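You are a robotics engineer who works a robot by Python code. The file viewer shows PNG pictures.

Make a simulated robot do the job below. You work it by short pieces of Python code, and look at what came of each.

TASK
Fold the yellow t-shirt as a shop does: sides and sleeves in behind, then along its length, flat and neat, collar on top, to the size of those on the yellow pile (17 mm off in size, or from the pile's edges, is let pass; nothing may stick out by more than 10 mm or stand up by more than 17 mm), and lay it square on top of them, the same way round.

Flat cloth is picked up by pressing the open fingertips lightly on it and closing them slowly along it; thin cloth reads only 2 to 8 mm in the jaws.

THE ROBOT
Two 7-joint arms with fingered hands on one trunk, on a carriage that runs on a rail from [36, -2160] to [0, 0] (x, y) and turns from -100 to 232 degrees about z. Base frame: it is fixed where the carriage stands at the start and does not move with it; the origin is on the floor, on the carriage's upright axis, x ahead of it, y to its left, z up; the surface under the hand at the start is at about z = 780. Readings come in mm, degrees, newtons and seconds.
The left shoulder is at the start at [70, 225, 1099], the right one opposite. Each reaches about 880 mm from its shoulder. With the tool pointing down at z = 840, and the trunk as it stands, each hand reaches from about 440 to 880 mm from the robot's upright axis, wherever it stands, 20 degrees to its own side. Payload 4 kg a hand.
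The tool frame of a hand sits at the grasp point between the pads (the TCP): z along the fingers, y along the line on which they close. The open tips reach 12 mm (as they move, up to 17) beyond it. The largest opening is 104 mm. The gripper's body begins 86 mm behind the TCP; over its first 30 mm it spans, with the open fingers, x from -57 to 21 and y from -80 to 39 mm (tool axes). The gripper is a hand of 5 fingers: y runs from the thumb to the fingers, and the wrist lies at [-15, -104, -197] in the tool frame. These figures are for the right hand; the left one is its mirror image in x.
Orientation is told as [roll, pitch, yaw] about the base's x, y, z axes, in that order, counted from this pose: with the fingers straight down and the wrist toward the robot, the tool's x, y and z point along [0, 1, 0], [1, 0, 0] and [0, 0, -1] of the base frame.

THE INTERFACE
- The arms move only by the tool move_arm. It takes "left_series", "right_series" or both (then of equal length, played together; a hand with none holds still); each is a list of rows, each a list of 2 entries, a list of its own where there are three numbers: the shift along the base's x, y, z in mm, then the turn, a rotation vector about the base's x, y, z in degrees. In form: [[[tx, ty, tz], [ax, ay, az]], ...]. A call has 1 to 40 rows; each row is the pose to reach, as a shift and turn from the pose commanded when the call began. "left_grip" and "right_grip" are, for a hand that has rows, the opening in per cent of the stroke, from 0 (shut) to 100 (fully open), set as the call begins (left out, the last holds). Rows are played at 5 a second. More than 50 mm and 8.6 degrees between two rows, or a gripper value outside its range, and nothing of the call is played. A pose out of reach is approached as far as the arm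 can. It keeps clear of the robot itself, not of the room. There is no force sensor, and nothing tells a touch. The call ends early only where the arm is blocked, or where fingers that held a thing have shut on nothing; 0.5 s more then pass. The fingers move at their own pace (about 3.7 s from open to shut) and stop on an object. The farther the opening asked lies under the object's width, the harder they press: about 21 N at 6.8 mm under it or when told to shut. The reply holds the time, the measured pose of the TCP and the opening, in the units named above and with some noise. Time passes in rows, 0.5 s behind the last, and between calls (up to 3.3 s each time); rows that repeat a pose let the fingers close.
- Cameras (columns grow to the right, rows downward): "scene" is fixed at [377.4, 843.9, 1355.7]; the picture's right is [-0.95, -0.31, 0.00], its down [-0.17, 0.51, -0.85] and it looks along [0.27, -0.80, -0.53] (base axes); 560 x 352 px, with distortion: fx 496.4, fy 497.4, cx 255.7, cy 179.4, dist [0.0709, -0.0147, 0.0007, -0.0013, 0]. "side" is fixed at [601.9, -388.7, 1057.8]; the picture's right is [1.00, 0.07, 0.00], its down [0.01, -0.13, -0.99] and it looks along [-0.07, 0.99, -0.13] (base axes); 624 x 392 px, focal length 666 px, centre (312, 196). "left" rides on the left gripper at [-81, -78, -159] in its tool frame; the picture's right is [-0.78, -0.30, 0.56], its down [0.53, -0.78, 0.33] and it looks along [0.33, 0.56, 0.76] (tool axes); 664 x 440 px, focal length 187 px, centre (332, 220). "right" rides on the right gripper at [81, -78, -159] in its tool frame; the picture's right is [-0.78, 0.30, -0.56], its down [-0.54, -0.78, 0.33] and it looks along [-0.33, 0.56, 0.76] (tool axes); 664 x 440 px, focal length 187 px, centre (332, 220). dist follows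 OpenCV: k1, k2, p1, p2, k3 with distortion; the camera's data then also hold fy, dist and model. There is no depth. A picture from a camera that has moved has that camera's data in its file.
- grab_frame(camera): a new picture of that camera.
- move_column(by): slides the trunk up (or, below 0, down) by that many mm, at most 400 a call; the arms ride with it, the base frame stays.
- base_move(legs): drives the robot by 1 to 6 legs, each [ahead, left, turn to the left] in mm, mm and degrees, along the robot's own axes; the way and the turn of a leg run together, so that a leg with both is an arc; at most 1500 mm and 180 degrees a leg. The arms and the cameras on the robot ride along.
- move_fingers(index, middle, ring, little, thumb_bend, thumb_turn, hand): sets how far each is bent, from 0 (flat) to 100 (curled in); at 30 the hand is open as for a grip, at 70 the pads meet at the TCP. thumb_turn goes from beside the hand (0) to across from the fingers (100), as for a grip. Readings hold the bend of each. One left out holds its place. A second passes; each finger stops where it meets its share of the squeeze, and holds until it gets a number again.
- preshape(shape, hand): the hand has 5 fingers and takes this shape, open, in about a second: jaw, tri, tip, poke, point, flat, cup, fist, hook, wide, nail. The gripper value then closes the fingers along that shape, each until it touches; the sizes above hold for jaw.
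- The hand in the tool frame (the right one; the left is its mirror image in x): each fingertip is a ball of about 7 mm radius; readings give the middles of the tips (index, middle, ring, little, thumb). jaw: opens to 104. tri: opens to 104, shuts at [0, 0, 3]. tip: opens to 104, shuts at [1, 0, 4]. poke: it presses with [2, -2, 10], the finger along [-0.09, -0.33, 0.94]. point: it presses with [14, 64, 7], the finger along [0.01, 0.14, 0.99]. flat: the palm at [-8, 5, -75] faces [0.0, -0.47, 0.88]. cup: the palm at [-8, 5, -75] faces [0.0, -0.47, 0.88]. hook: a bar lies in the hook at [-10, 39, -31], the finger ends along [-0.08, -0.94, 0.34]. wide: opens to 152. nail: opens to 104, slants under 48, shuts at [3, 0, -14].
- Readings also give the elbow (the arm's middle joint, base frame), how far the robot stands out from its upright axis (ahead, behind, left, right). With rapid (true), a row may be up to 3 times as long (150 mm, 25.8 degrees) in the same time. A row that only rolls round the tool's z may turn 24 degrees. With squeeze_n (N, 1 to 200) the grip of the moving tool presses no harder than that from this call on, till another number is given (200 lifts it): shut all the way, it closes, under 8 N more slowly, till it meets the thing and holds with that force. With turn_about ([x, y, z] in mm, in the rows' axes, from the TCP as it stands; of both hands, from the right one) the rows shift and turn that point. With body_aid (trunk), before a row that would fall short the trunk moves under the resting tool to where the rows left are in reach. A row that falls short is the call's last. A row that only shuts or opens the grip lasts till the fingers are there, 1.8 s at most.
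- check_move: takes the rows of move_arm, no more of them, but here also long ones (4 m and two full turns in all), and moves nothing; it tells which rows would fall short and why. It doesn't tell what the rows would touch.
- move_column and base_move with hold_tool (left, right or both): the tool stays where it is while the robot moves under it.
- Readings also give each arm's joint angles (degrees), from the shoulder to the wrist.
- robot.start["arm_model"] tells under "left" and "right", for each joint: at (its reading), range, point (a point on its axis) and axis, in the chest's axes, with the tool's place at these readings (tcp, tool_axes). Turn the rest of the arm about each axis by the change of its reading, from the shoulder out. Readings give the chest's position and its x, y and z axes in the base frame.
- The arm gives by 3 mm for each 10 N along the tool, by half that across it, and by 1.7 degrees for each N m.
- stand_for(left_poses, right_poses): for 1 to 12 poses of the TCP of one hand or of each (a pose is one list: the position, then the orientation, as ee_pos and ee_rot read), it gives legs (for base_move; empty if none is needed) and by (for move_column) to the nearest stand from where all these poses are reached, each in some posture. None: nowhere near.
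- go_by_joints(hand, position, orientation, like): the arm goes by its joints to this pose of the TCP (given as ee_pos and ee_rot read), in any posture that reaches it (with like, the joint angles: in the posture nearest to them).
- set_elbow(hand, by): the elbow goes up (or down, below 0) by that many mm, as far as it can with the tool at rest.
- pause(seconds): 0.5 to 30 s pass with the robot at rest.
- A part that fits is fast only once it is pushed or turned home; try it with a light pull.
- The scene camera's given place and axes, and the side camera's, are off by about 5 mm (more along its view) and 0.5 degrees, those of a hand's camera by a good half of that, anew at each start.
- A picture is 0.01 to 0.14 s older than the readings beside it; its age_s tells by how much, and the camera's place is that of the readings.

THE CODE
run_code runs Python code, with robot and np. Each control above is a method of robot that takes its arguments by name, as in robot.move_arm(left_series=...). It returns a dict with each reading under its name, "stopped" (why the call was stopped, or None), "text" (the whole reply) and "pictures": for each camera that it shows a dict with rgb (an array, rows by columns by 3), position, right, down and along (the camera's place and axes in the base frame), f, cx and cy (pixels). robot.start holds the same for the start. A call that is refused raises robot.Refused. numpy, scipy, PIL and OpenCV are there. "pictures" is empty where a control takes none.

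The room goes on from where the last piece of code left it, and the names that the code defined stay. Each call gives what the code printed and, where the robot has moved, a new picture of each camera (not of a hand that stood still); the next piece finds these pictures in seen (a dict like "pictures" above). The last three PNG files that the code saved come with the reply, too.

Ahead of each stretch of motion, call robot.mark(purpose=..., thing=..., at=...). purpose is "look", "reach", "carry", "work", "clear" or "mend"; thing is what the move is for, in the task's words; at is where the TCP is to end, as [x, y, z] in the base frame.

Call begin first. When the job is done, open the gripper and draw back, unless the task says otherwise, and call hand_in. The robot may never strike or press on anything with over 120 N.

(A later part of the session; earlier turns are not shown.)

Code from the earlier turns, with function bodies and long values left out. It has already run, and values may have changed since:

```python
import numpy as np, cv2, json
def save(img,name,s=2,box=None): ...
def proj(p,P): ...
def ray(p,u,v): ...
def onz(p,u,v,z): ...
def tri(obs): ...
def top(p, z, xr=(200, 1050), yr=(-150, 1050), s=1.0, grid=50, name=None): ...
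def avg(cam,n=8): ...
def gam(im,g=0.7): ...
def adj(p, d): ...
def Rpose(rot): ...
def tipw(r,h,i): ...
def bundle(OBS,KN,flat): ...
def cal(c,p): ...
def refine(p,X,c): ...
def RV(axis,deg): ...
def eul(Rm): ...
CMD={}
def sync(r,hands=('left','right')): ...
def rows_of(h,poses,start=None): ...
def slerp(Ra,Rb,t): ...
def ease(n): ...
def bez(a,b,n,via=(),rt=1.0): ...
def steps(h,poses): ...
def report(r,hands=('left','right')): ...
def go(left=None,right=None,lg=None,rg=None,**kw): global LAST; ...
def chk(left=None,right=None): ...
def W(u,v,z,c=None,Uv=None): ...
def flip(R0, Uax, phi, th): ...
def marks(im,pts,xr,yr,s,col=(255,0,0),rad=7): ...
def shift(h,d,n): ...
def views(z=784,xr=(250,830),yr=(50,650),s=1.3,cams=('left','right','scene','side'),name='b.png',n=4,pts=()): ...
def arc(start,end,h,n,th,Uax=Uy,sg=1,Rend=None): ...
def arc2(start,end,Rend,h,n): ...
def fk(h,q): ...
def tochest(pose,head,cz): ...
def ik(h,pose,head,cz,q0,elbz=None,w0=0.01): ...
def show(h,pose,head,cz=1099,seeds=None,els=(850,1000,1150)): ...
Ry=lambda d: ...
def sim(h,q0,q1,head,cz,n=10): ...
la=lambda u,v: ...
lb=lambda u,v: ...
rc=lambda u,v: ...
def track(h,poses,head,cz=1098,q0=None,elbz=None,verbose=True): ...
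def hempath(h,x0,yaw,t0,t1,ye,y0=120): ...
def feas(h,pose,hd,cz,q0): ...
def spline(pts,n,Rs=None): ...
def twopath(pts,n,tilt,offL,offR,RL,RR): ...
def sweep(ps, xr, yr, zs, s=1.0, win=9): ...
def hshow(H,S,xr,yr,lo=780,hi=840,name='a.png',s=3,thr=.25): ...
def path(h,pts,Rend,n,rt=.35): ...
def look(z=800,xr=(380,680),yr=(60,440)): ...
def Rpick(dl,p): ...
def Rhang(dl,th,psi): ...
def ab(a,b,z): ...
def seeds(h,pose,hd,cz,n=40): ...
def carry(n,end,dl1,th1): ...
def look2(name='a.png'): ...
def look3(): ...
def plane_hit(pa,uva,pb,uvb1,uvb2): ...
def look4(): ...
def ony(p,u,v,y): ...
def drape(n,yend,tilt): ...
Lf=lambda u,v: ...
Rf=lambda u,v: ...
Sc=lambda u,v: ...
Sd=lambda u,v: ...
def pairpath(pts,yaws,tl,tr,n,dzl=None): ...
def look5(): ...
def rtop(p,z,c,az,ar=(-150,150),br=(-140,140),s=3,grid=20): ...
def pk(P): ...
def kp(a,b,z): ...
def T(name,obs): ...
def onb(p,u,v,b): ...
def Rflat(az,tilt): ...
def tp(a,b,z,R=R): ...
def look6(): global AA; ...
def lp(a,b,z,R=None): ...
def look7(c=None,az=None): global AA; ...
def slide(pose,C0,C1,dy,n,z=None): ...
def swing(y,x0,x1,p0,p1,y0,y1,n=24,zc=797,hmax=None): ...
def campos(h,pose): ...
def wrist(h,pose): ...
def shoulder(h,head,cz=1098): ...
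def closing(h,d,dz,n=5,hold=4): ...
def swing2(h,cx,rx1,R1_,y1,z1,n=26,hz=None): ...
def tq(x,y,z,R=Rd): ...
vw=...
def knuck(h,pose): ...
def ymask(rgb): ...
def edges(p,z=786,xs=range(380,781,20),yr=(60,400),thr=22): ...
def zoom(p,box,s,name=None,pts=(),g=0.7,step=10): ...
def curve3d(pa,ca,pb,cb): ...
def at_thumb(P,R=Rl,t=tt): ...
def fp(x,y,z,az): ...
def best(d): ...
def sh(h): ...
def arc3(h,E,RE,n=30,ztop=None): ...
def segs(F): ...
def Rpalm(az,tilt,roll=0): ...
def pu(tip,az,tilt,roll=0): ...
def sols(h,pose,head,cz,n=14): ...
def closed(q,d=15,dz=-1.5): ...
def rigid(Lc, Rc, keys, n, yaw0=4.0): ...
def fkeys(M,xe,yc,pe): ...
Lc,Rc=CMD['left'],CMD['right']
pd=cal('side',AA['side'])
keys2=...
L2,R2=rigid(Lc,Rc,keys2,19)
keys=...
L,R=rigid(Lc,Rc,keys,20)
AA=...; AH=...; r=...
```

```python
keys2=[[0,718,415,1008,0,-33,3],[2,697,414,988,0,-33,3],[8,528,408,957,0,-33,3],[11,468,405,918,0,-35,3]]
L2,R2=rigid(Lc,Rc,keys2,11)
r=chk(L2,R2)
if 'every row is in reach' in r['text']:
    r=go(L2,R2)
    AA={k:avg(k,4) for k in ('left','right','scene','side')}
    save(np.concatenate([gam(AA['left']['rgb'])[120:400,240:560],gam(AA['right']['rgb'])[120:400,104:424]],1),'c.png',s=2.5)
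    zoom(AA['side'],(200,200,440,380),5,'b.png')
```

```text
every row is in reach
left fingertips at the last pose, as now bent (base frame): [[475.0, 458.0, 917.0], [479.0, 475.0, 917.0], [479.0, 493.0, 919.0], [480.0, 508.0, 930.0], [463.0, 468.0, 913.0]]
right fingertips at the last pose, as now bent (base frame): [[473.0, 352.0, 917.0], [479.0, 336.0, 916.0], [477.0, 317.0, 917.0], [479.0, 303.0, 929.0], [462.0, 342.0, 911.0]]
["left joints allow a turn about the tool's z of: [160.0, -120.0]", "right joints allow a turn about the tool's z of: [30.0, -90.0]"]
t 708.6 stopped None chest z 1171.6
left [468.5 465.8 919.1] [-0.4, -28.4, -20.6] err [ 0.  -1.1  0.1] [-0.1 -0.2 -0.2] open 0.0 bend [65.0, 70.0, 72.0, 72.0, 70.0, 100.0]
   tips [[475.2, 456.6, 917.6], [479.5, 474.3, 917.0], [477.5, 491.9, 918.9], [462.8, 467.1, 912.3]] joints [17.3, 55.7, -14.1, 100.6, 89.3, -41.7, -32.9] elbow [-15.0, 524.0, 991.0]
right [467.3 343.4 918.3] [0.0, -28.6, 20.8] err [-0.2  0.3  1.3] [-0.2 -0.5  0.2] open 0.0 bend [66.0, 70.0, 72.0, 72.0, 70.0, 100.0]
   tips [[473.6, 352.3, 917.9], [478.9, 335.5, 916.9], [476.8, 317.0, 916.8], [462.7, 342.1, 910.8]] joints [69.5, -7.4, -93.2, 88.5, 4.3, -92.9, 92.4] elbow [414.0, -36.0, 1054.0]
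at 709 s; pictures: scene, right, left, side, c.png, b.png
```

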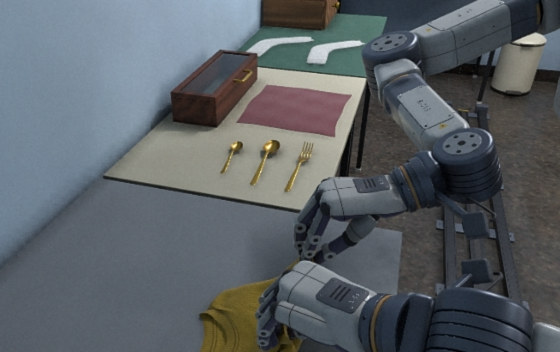

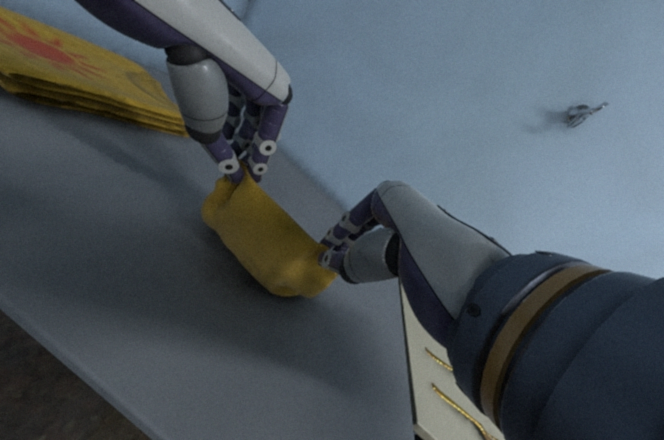

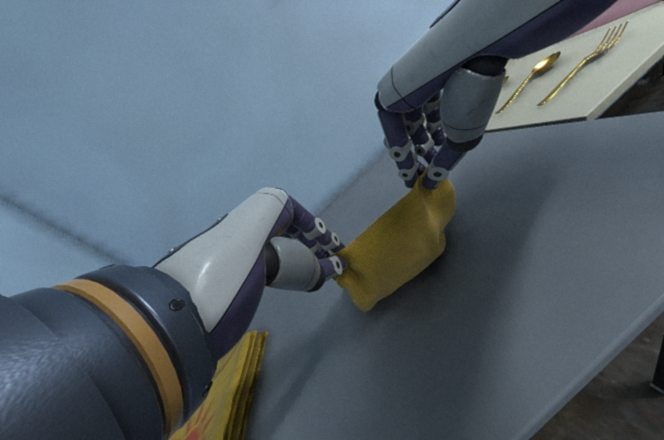

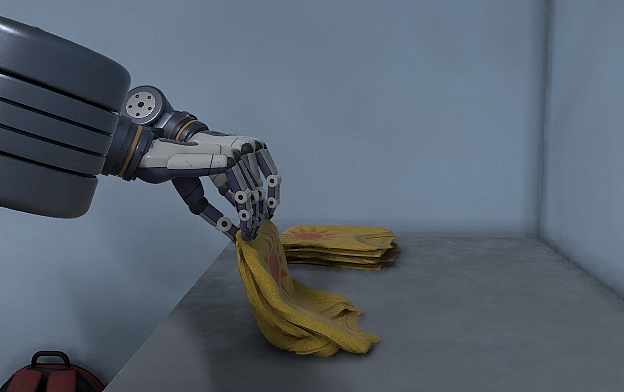

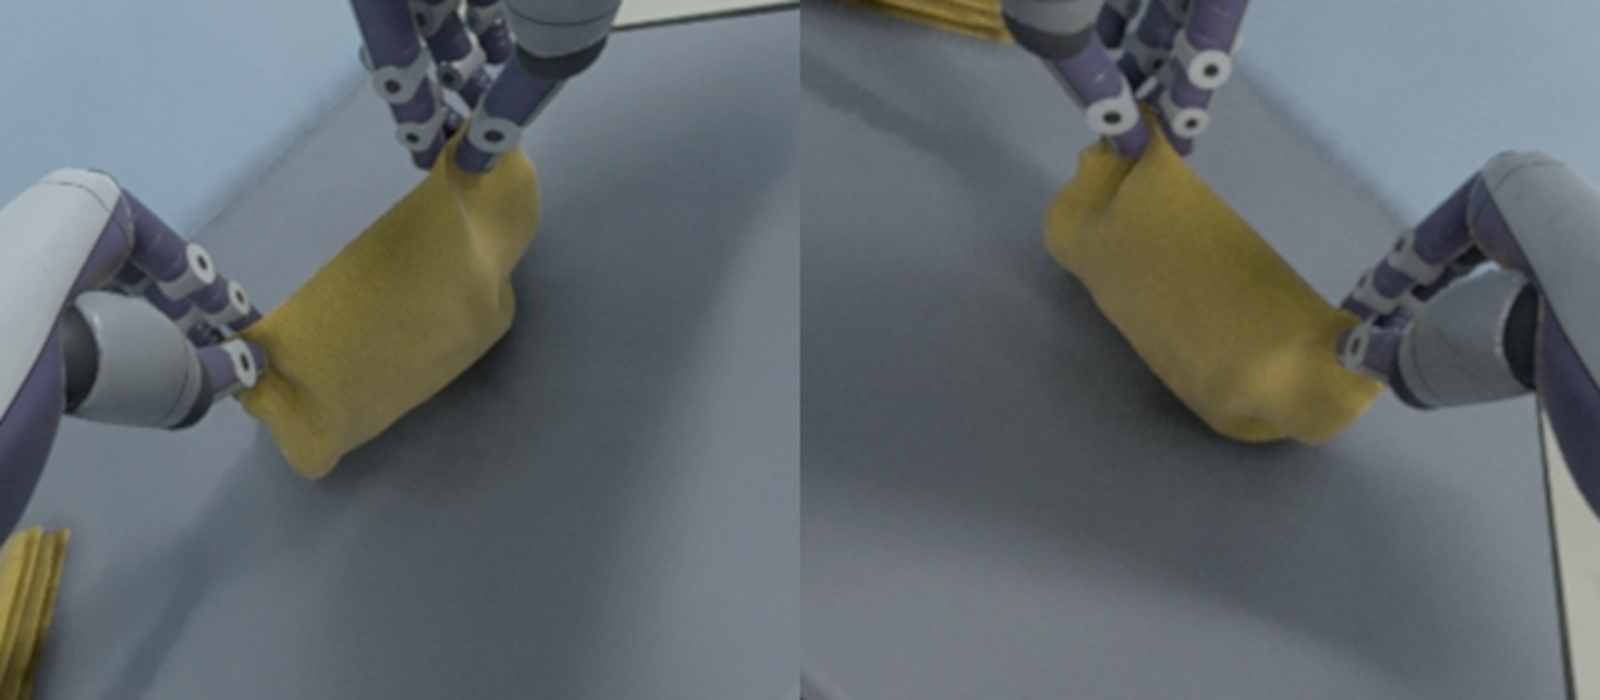

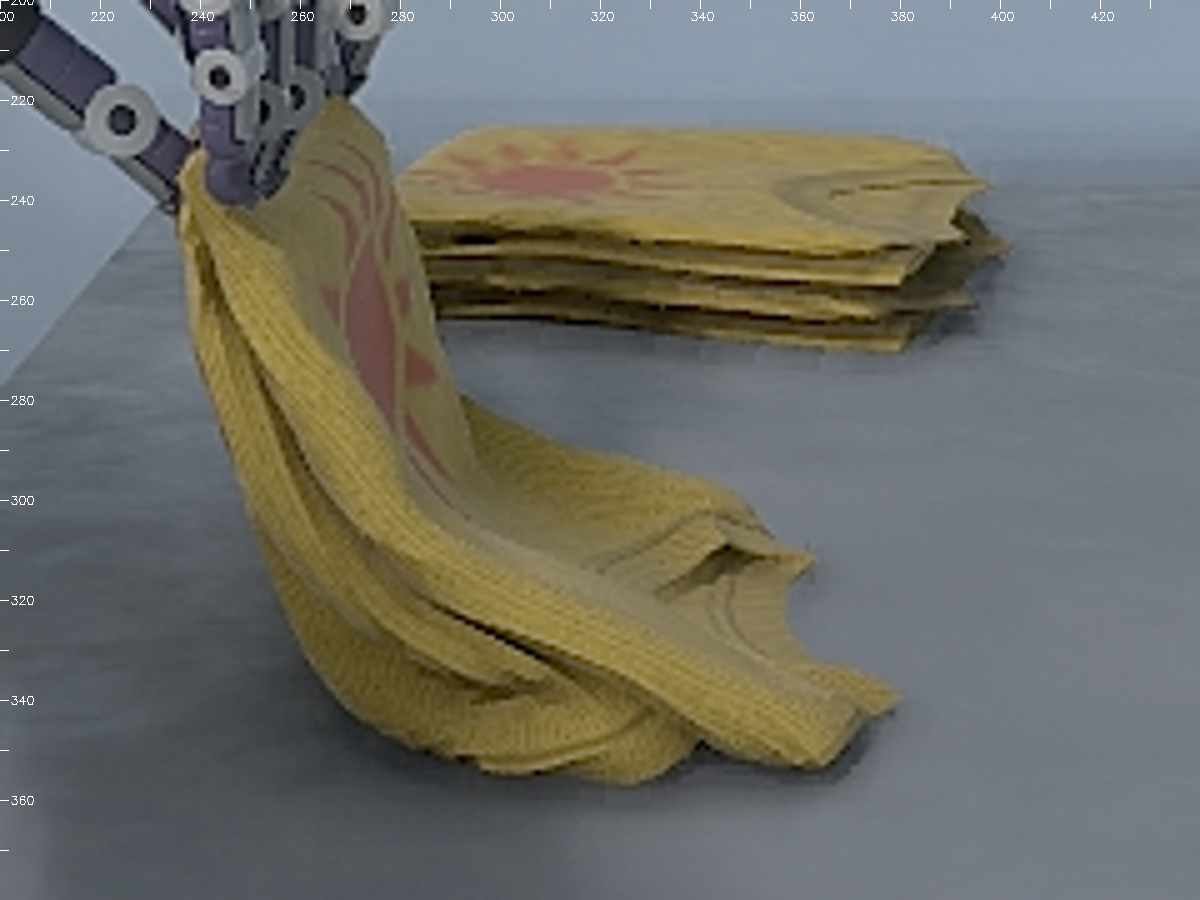

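```python
keys2=[[0,468,405,918,0,-35,3],[4,420,402,862,0,-39,3],[7,396,401,820,0,-40,3],[9,387,401,804,0,-40,4]]
L2,R2=rigid(Lc,Rc,keys2,9)
r=chk(L2,R2)
if 'every row is in reach' in r['text']:
    r=go(L2,R2)
    AA={k:avg(k,5) for k in ('left','right','scene','side')}
    save(np.concatenate([gam(AA['left']['rgb'])[100:360,230:530],gam(AA['right']['rgb'])[100:360,134:434]],1),'c.png',s=2.6)
    zoom(AA['side'],(150,270,390,375),6,'b.png',g=0.6)
    zoom(AA['scene'],(160,240,400,352),5,'a.png')
```

```text
every row is in reach
left fingertips at the last pose, as now bent (base frame): [[394.0, 454.0, 804.0], [398.0, 472.0, 804.0], [398.0, 489.0, 806.0], [398.0, 505.0, 817.0], [383.0, 464.0, 798.0]]
right fingertips at the last pose, as now bent (base frame): [[392.0, 347.0, 803.0], [398.0, 331.0, 803.0], [396.0, 312.0, 803.0], [397.0, 298.0, 816.0], [382.0, 338.0, 796.0]]
["left joints allow a turn about the tool's z of: [160.0, -10.0]", "right joints allow a turn about the tool's z of: [0.0, -110.0]"]
t 711.1 stopped None chest z 1170.5
left [387.9 462.7 806.3] [1.5, -33.2, -21.4] err [ 0.5 -0.7  1.3] [-0.3 -0.3 -0. ] open 0.0 bend [65.0, 70.0, 72.0, 72.0, 70.0, 100.0]
   tips [[394.8, 453.3, 805.9], [399.0, 471.3, 805.2], [396.8, 488.8, 806.9], [382.8, 463.9, 799.1]] joints [-10.5, 48.2, 0.8, 100.5, 105.7, -34.5, -65.9] elbow [-101.0, 470.0, 944.0]
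right [386.9 339.6 804.6] [-1.6, -33.0, 21.8] err [0.3 1.  1.6] [ 0.1 -0.1  0.3] open 0.0 bend [66.0, 69.0, 72.0, 72.0, 70.0, 100.0]
   tips [[393.1, 348.5, 804.7], [398.6, 331.8, 804.1], [396.5, 313.3, 803.7], [382.9, 338.3, 796.7]] joints [41.3, -11.3, -92.3, 82.1, -28.3, -91.7, 88.1] elbow [316.0, -44.0, 923.0]
at 711 s; pictures: scene, right, left, side, c.png, b.png, a.png
```

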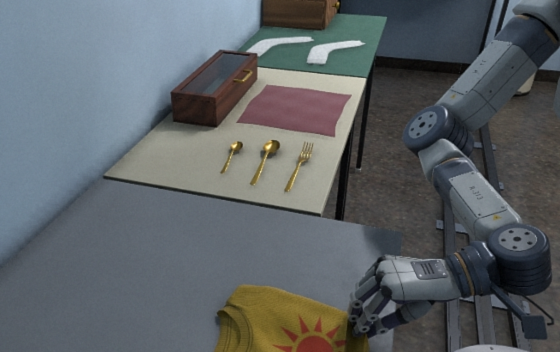

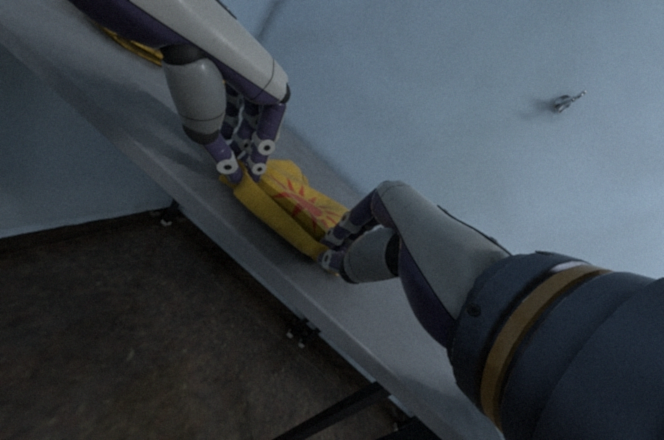

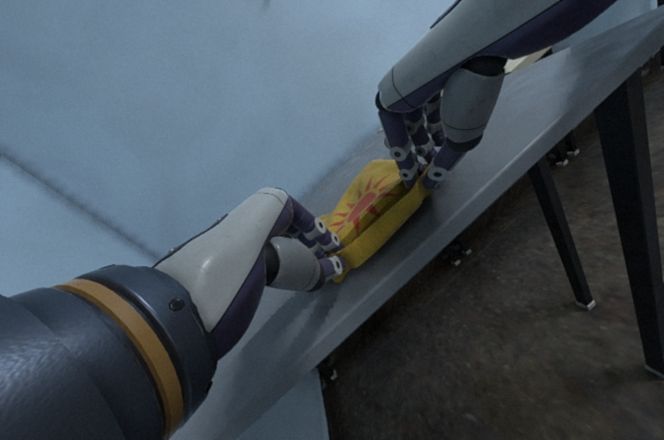

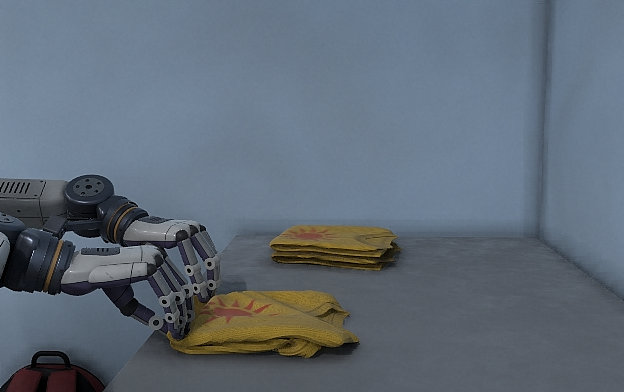

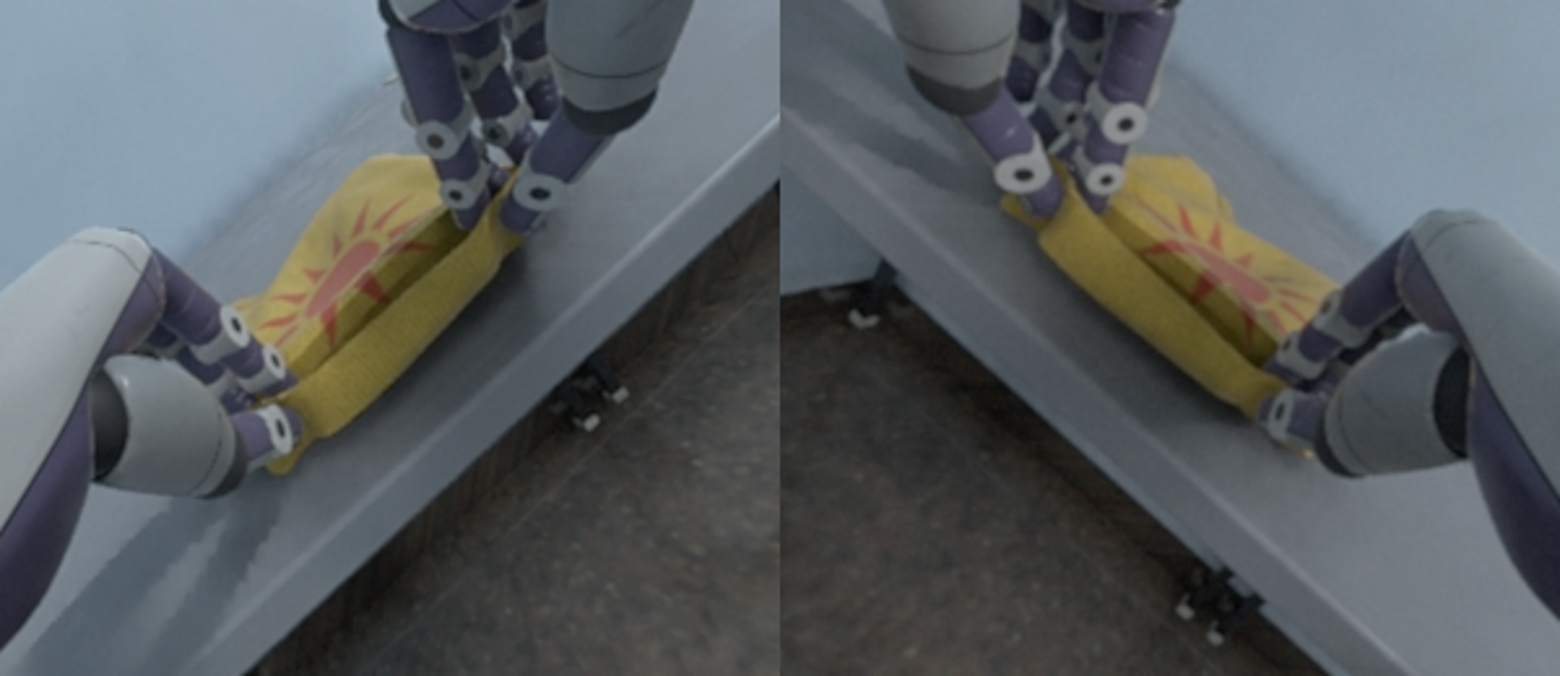

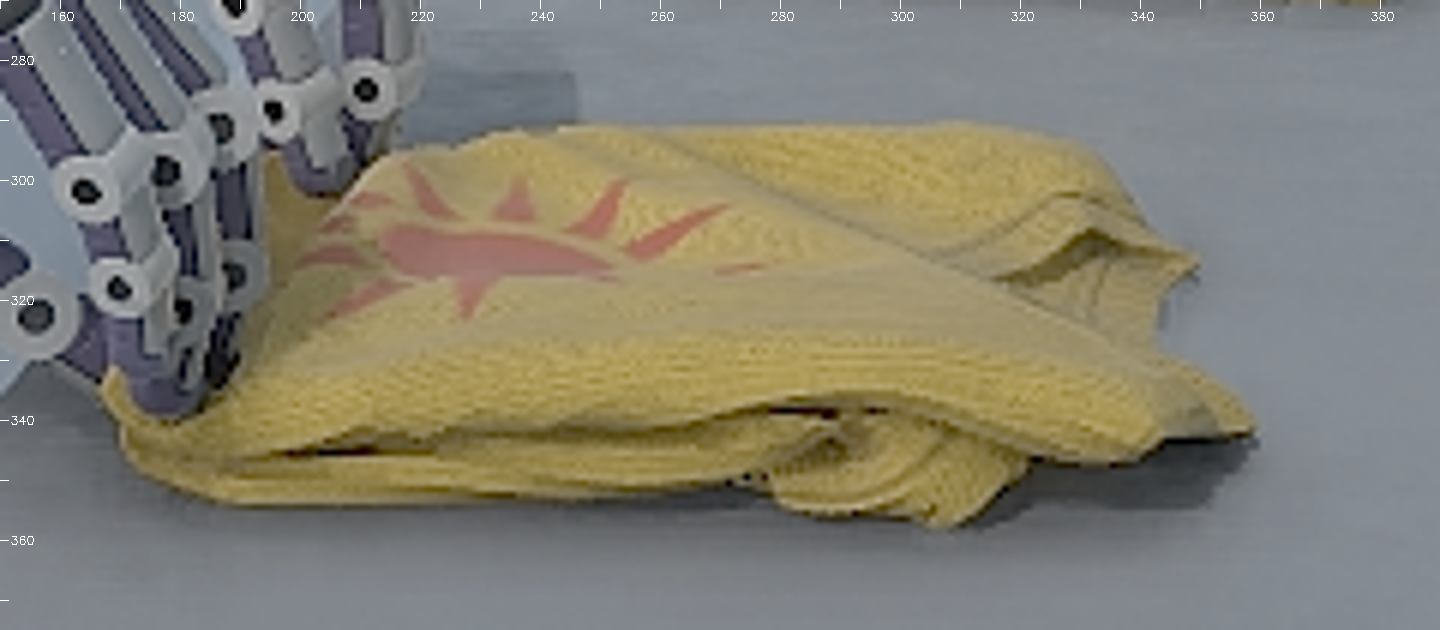

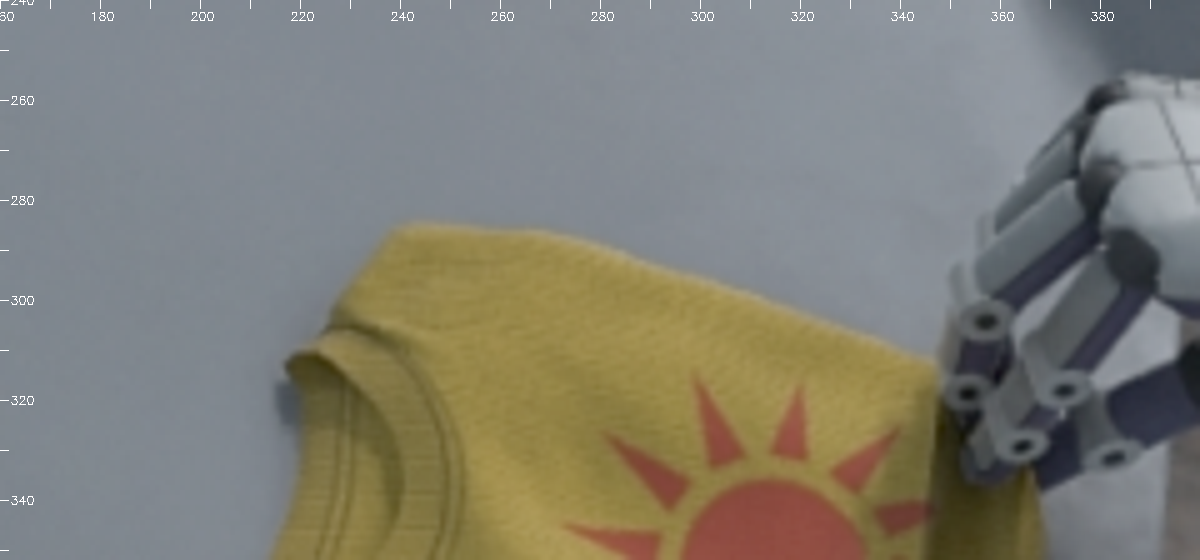

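```python
zoom(AH['left'],(370,220,540,380),7,'a.png',g=0.6); zoom(AH['right'],(140,220,310,380),7,'b.png',g=0.6)
pl,pr,ps,pd=[cal(c,AH[c]) for c in('left','right','scene','side')]
print(tri([(pl,415,363),(pr,158,272)]),tri([(pl,516,272),(pr,255,361)]))
print(tri([(pl,516,272),(pr,255,361),(pd,427,308),(ps,175,266)]))
```

```text
(array([694.74675332, 502.11805507, 803.87026795]), [array([0.1, 0.1]), array([ 0.1, -0.1])]) (array([687.17466635, 321.49627296, 819.64986401]), [array([0., 0.]), array([ 0., -0.])])
(array([679.19823849, 328.29404827, 834.87527164]), [array([1.3, 0.8]), array([-2.9, -1.2]), array([2.5, 1.2]), array([ 1.2, -2.5])])
at 711 s; pictures: a.png, b.png
```

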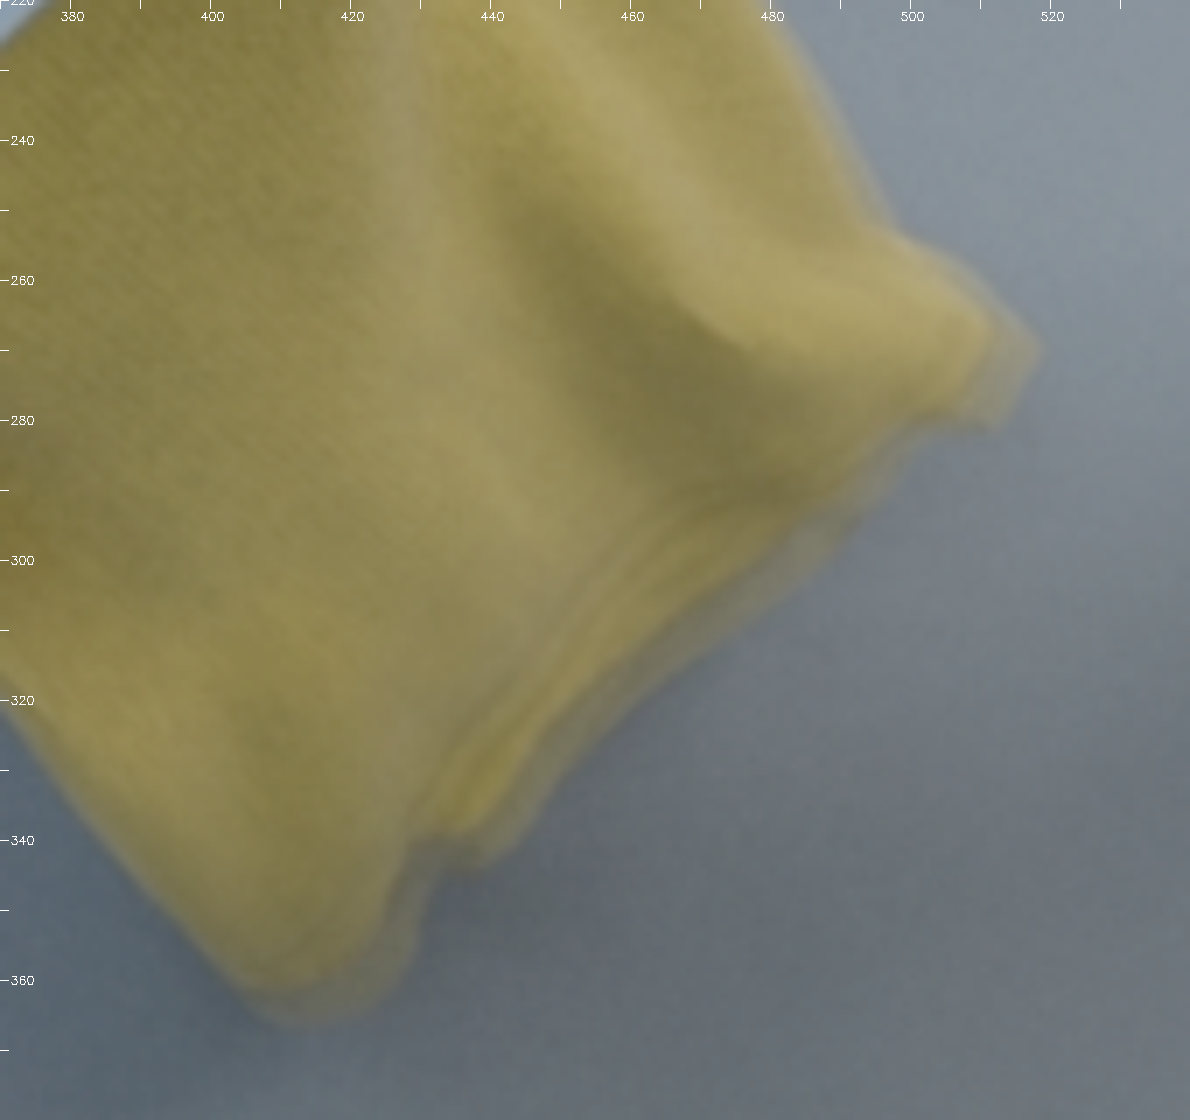

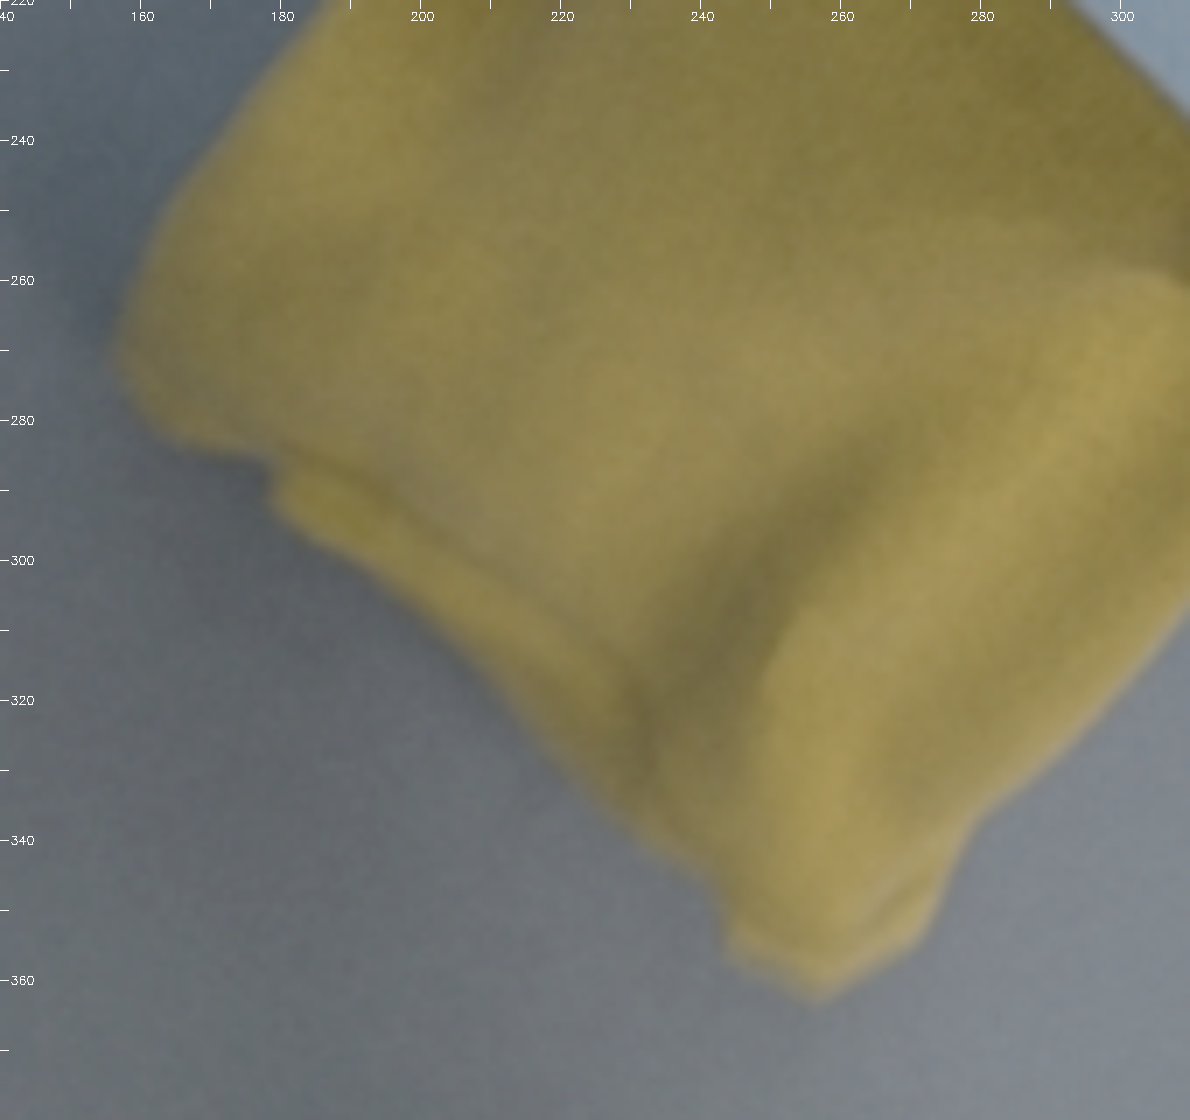

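```python
def rel(h,d,n):
    p,R=CMD[h]; return [(p+np.array(d,float)*(i/n),R) for i in range(1,n+1)]
L1=rel('left',(-13,2,9),5); R1=rel('right',(-13,-2,9),5)
VL=(np.array([535,515,885.]),Rpose([2,-14,-52])); VR=(np.array([565,270,885.]),Rpose([0,-16,60]))
left=L1+bez(L1[-1],VL,14,via=[L1[-1][0]+np.array([-25,10,50]),np.array([420,520,900.])])
right=R1+bez(R1[-1],VR,14,via=[R1[-1][0]+np.array([-22,-15,50]),np.array([430,270,900.])])
print(min(np.linalg.norm(campos('left',a)-campos('right',b)) for a,b in zip(left,right)),campos('left',VL),campos('right',VR))
r=chk(left,right)
if 'every row is in reach' in r['text']:
    robot.mark(purpose='clear',thing='nose of the folded yellow t-shirt',at=[565,270,885])
    r=go(left,right,lg=32,rg=32)
    AA={k:avg(k,6) for k in ('left','right','scene','side')}
    save(np.concatenate([gam(AA['left']['rgb'])[100:380,260:580],gam(AA['right']['rgb'])[100:380,84:404]],1),'c.png',s=2.6)
    zoom(AA['side'],(150,270,390,375),6,'b.png',g=0.6)
    vw(803,(330,650),(270,540),2.2,('left','right'),'a.png')
```

```text
76.54956237502604 [ 396.99586365  551.1384745  1017.5702418 ] [ 435.44956636  207.6120668  1016.3408959 ]
every row is in reach
left fingertips at the last pose, as now bent (base frame): [[536.0, 504.0, 881.0], [549.0, 517.0, 882.0], [557.0, 532.0, 886.0], [568.0, 542.0, 899.0], [530.0, 520.0, 880.0]]
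right fingertips at the last pose, as now bent (base frame): [[564.0, 280.0, 883.0], [578.0, 271.0, 883.0], [589.0, 256.0, 885.0], [601.0, 248.0, 898.0], [561.0, 265.0, 880.0]]
["left joints allow a turn about the tool's z of: [20.0, -210.0]", "right joints allow a turn about the tool's z of: [120.0, -110.0]"]
t 715.5 stopped None chest z 1170.1
left [534.8 514.6 885.4] [1.9, -14.4, -52.1] err [-0.2 -0.4  0.4] [-0.4 -0.2 -0.1] open 33.0 bend [57.0, 57.0, 57.0, 57.0, 57.0, 100.0]
   tips [[545.0, 491.9, 887.6], [558.8, 502.3, 887.9], [570.1, 512.8, 892.8], [520.3, 533.2, 876.6]] joints [55.4, 37.2, -29.6, 49.0, 94.5, -81.8, -76.9] elbow [163.0, 497.0, 1027.0]
right [565.3 270.1 886.6] [-0.1, -16.3, 60.1] err [0.3 0.1 1.6] [ 0.2 -0.2  0.1] open 33.4 bend [58.0, 57.0, 57.0, 57.0, 57.0, 100.0]
   tips [[572.1, 294.4, 889.7], [587.3, 285.6, 889.3], [601.3, 275.9, 894.1], [553.7, 250.6, 876.8]] joints [66.6, 19.3, -79.2, 88.4, 39.8, -44.8, 35.9] elbow [452.0, -189.0, 1043.0]
at 716 s; pictures: scene, right, left, side, c.png, b.png, a.png
```

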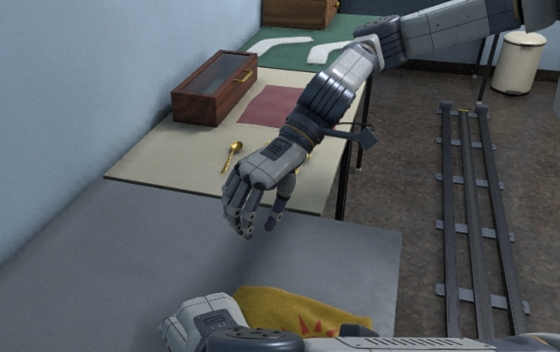

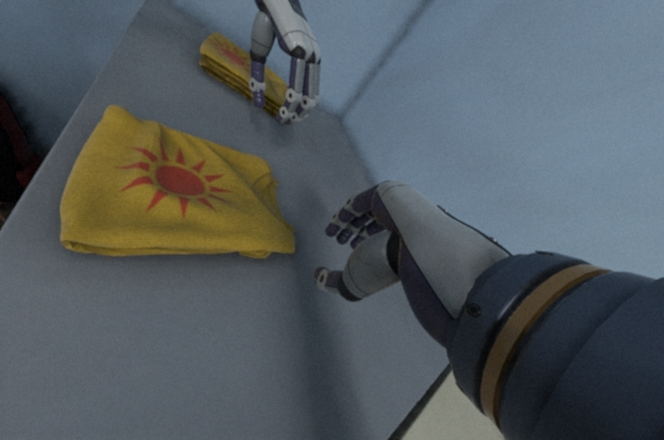

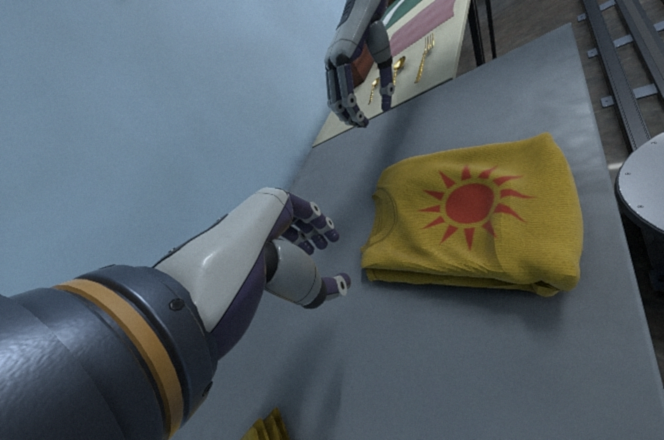

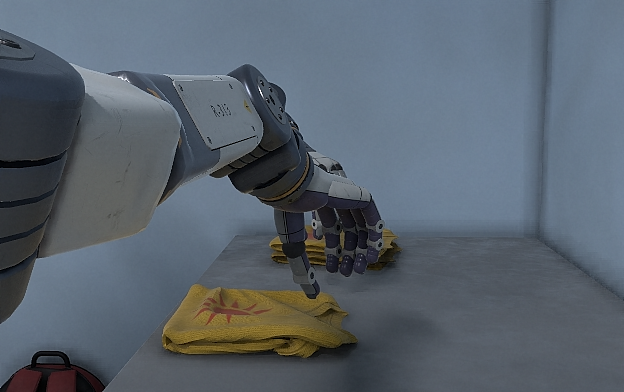

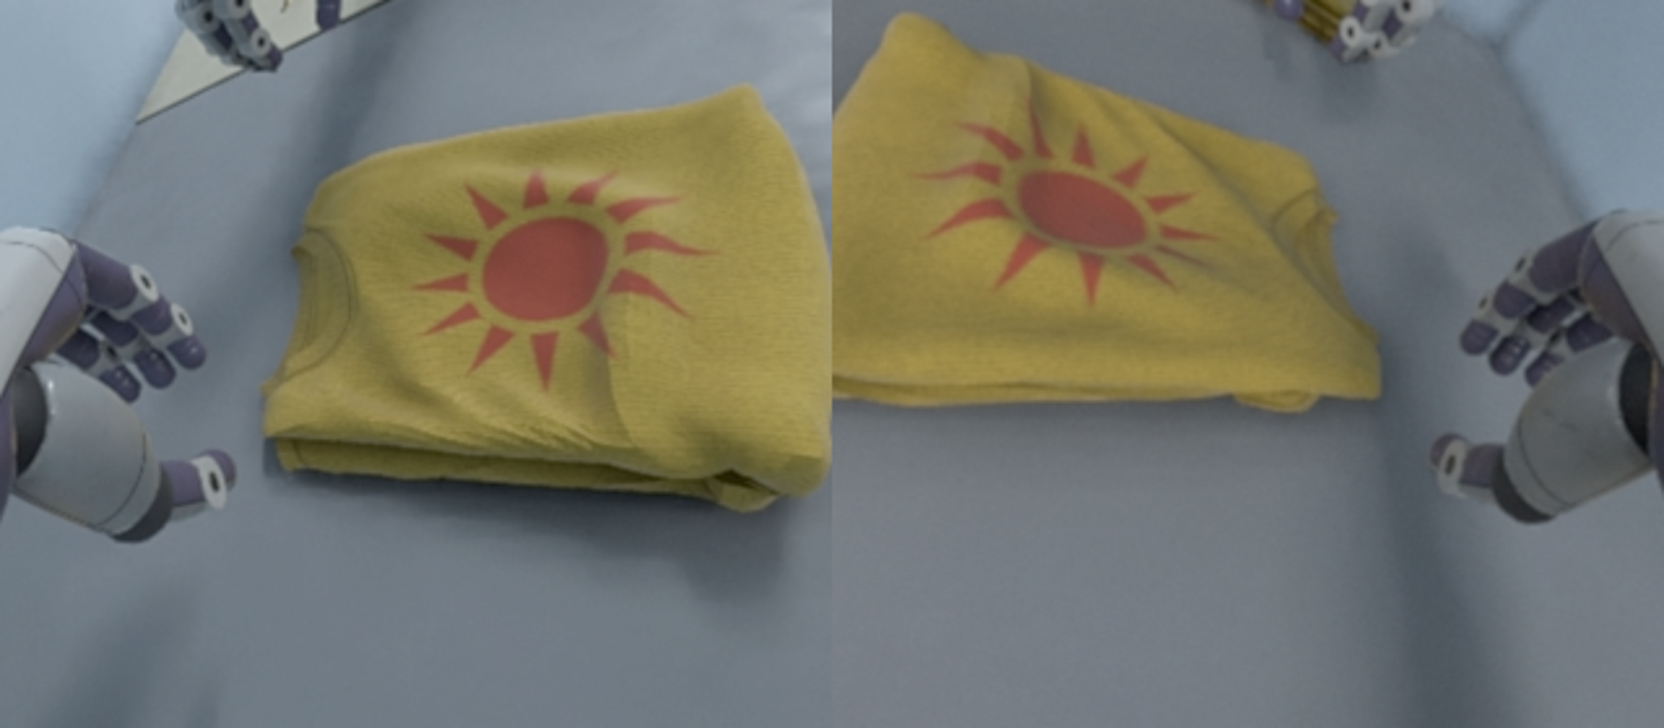

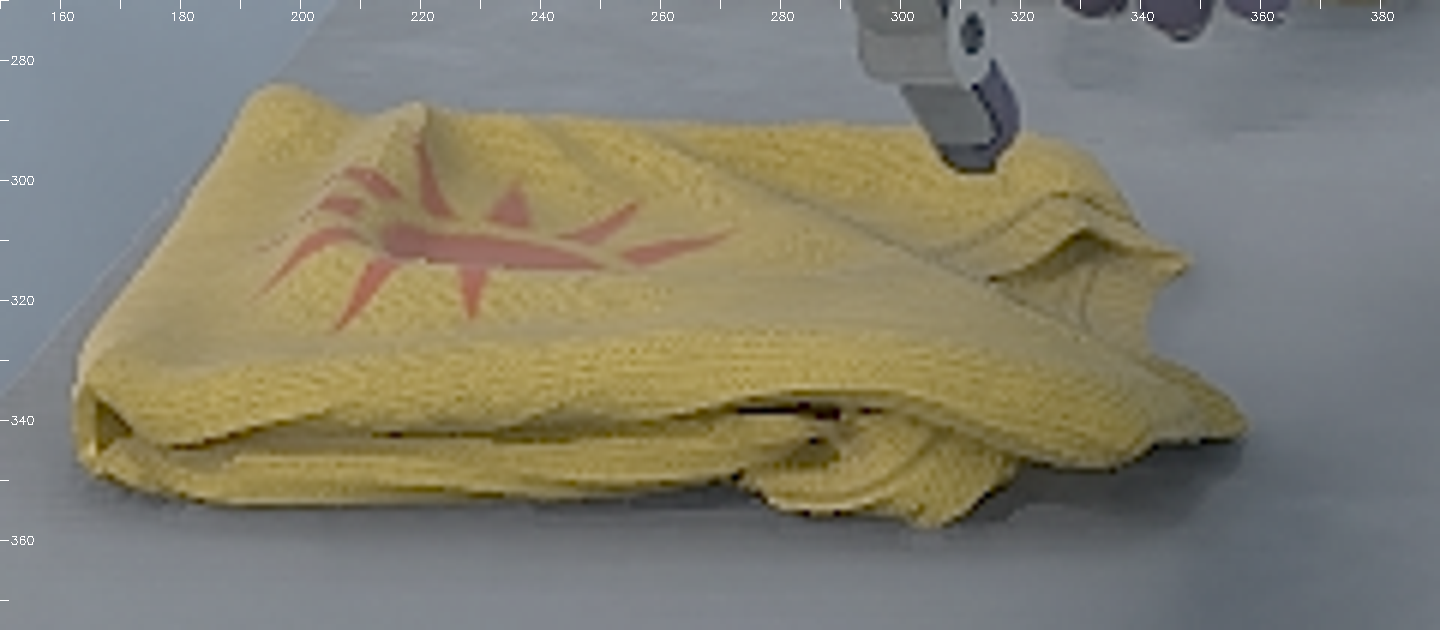

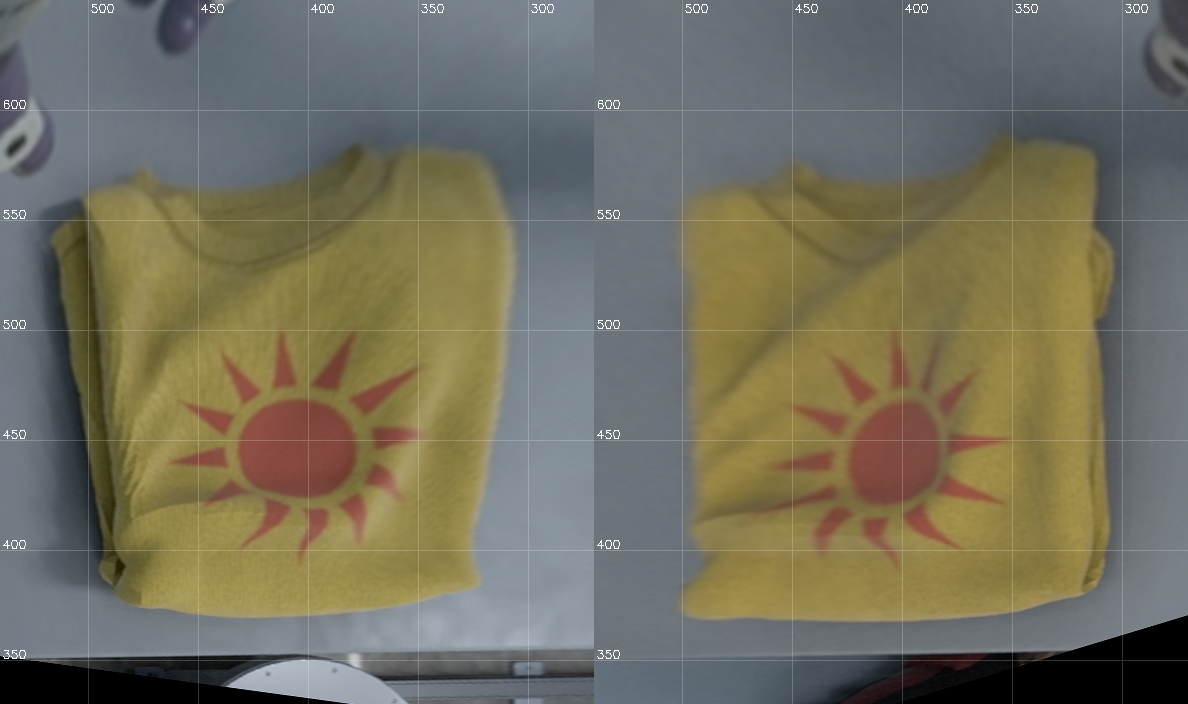

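```python
zoom(AA['left'],(350,120,595,305),6,'a.png',g=0.6); zoom(AA['right'],(50,95,305,270),6,'b.png',g=0.6)
```

```text
at 716 s; pictures: a.png, b.png
```

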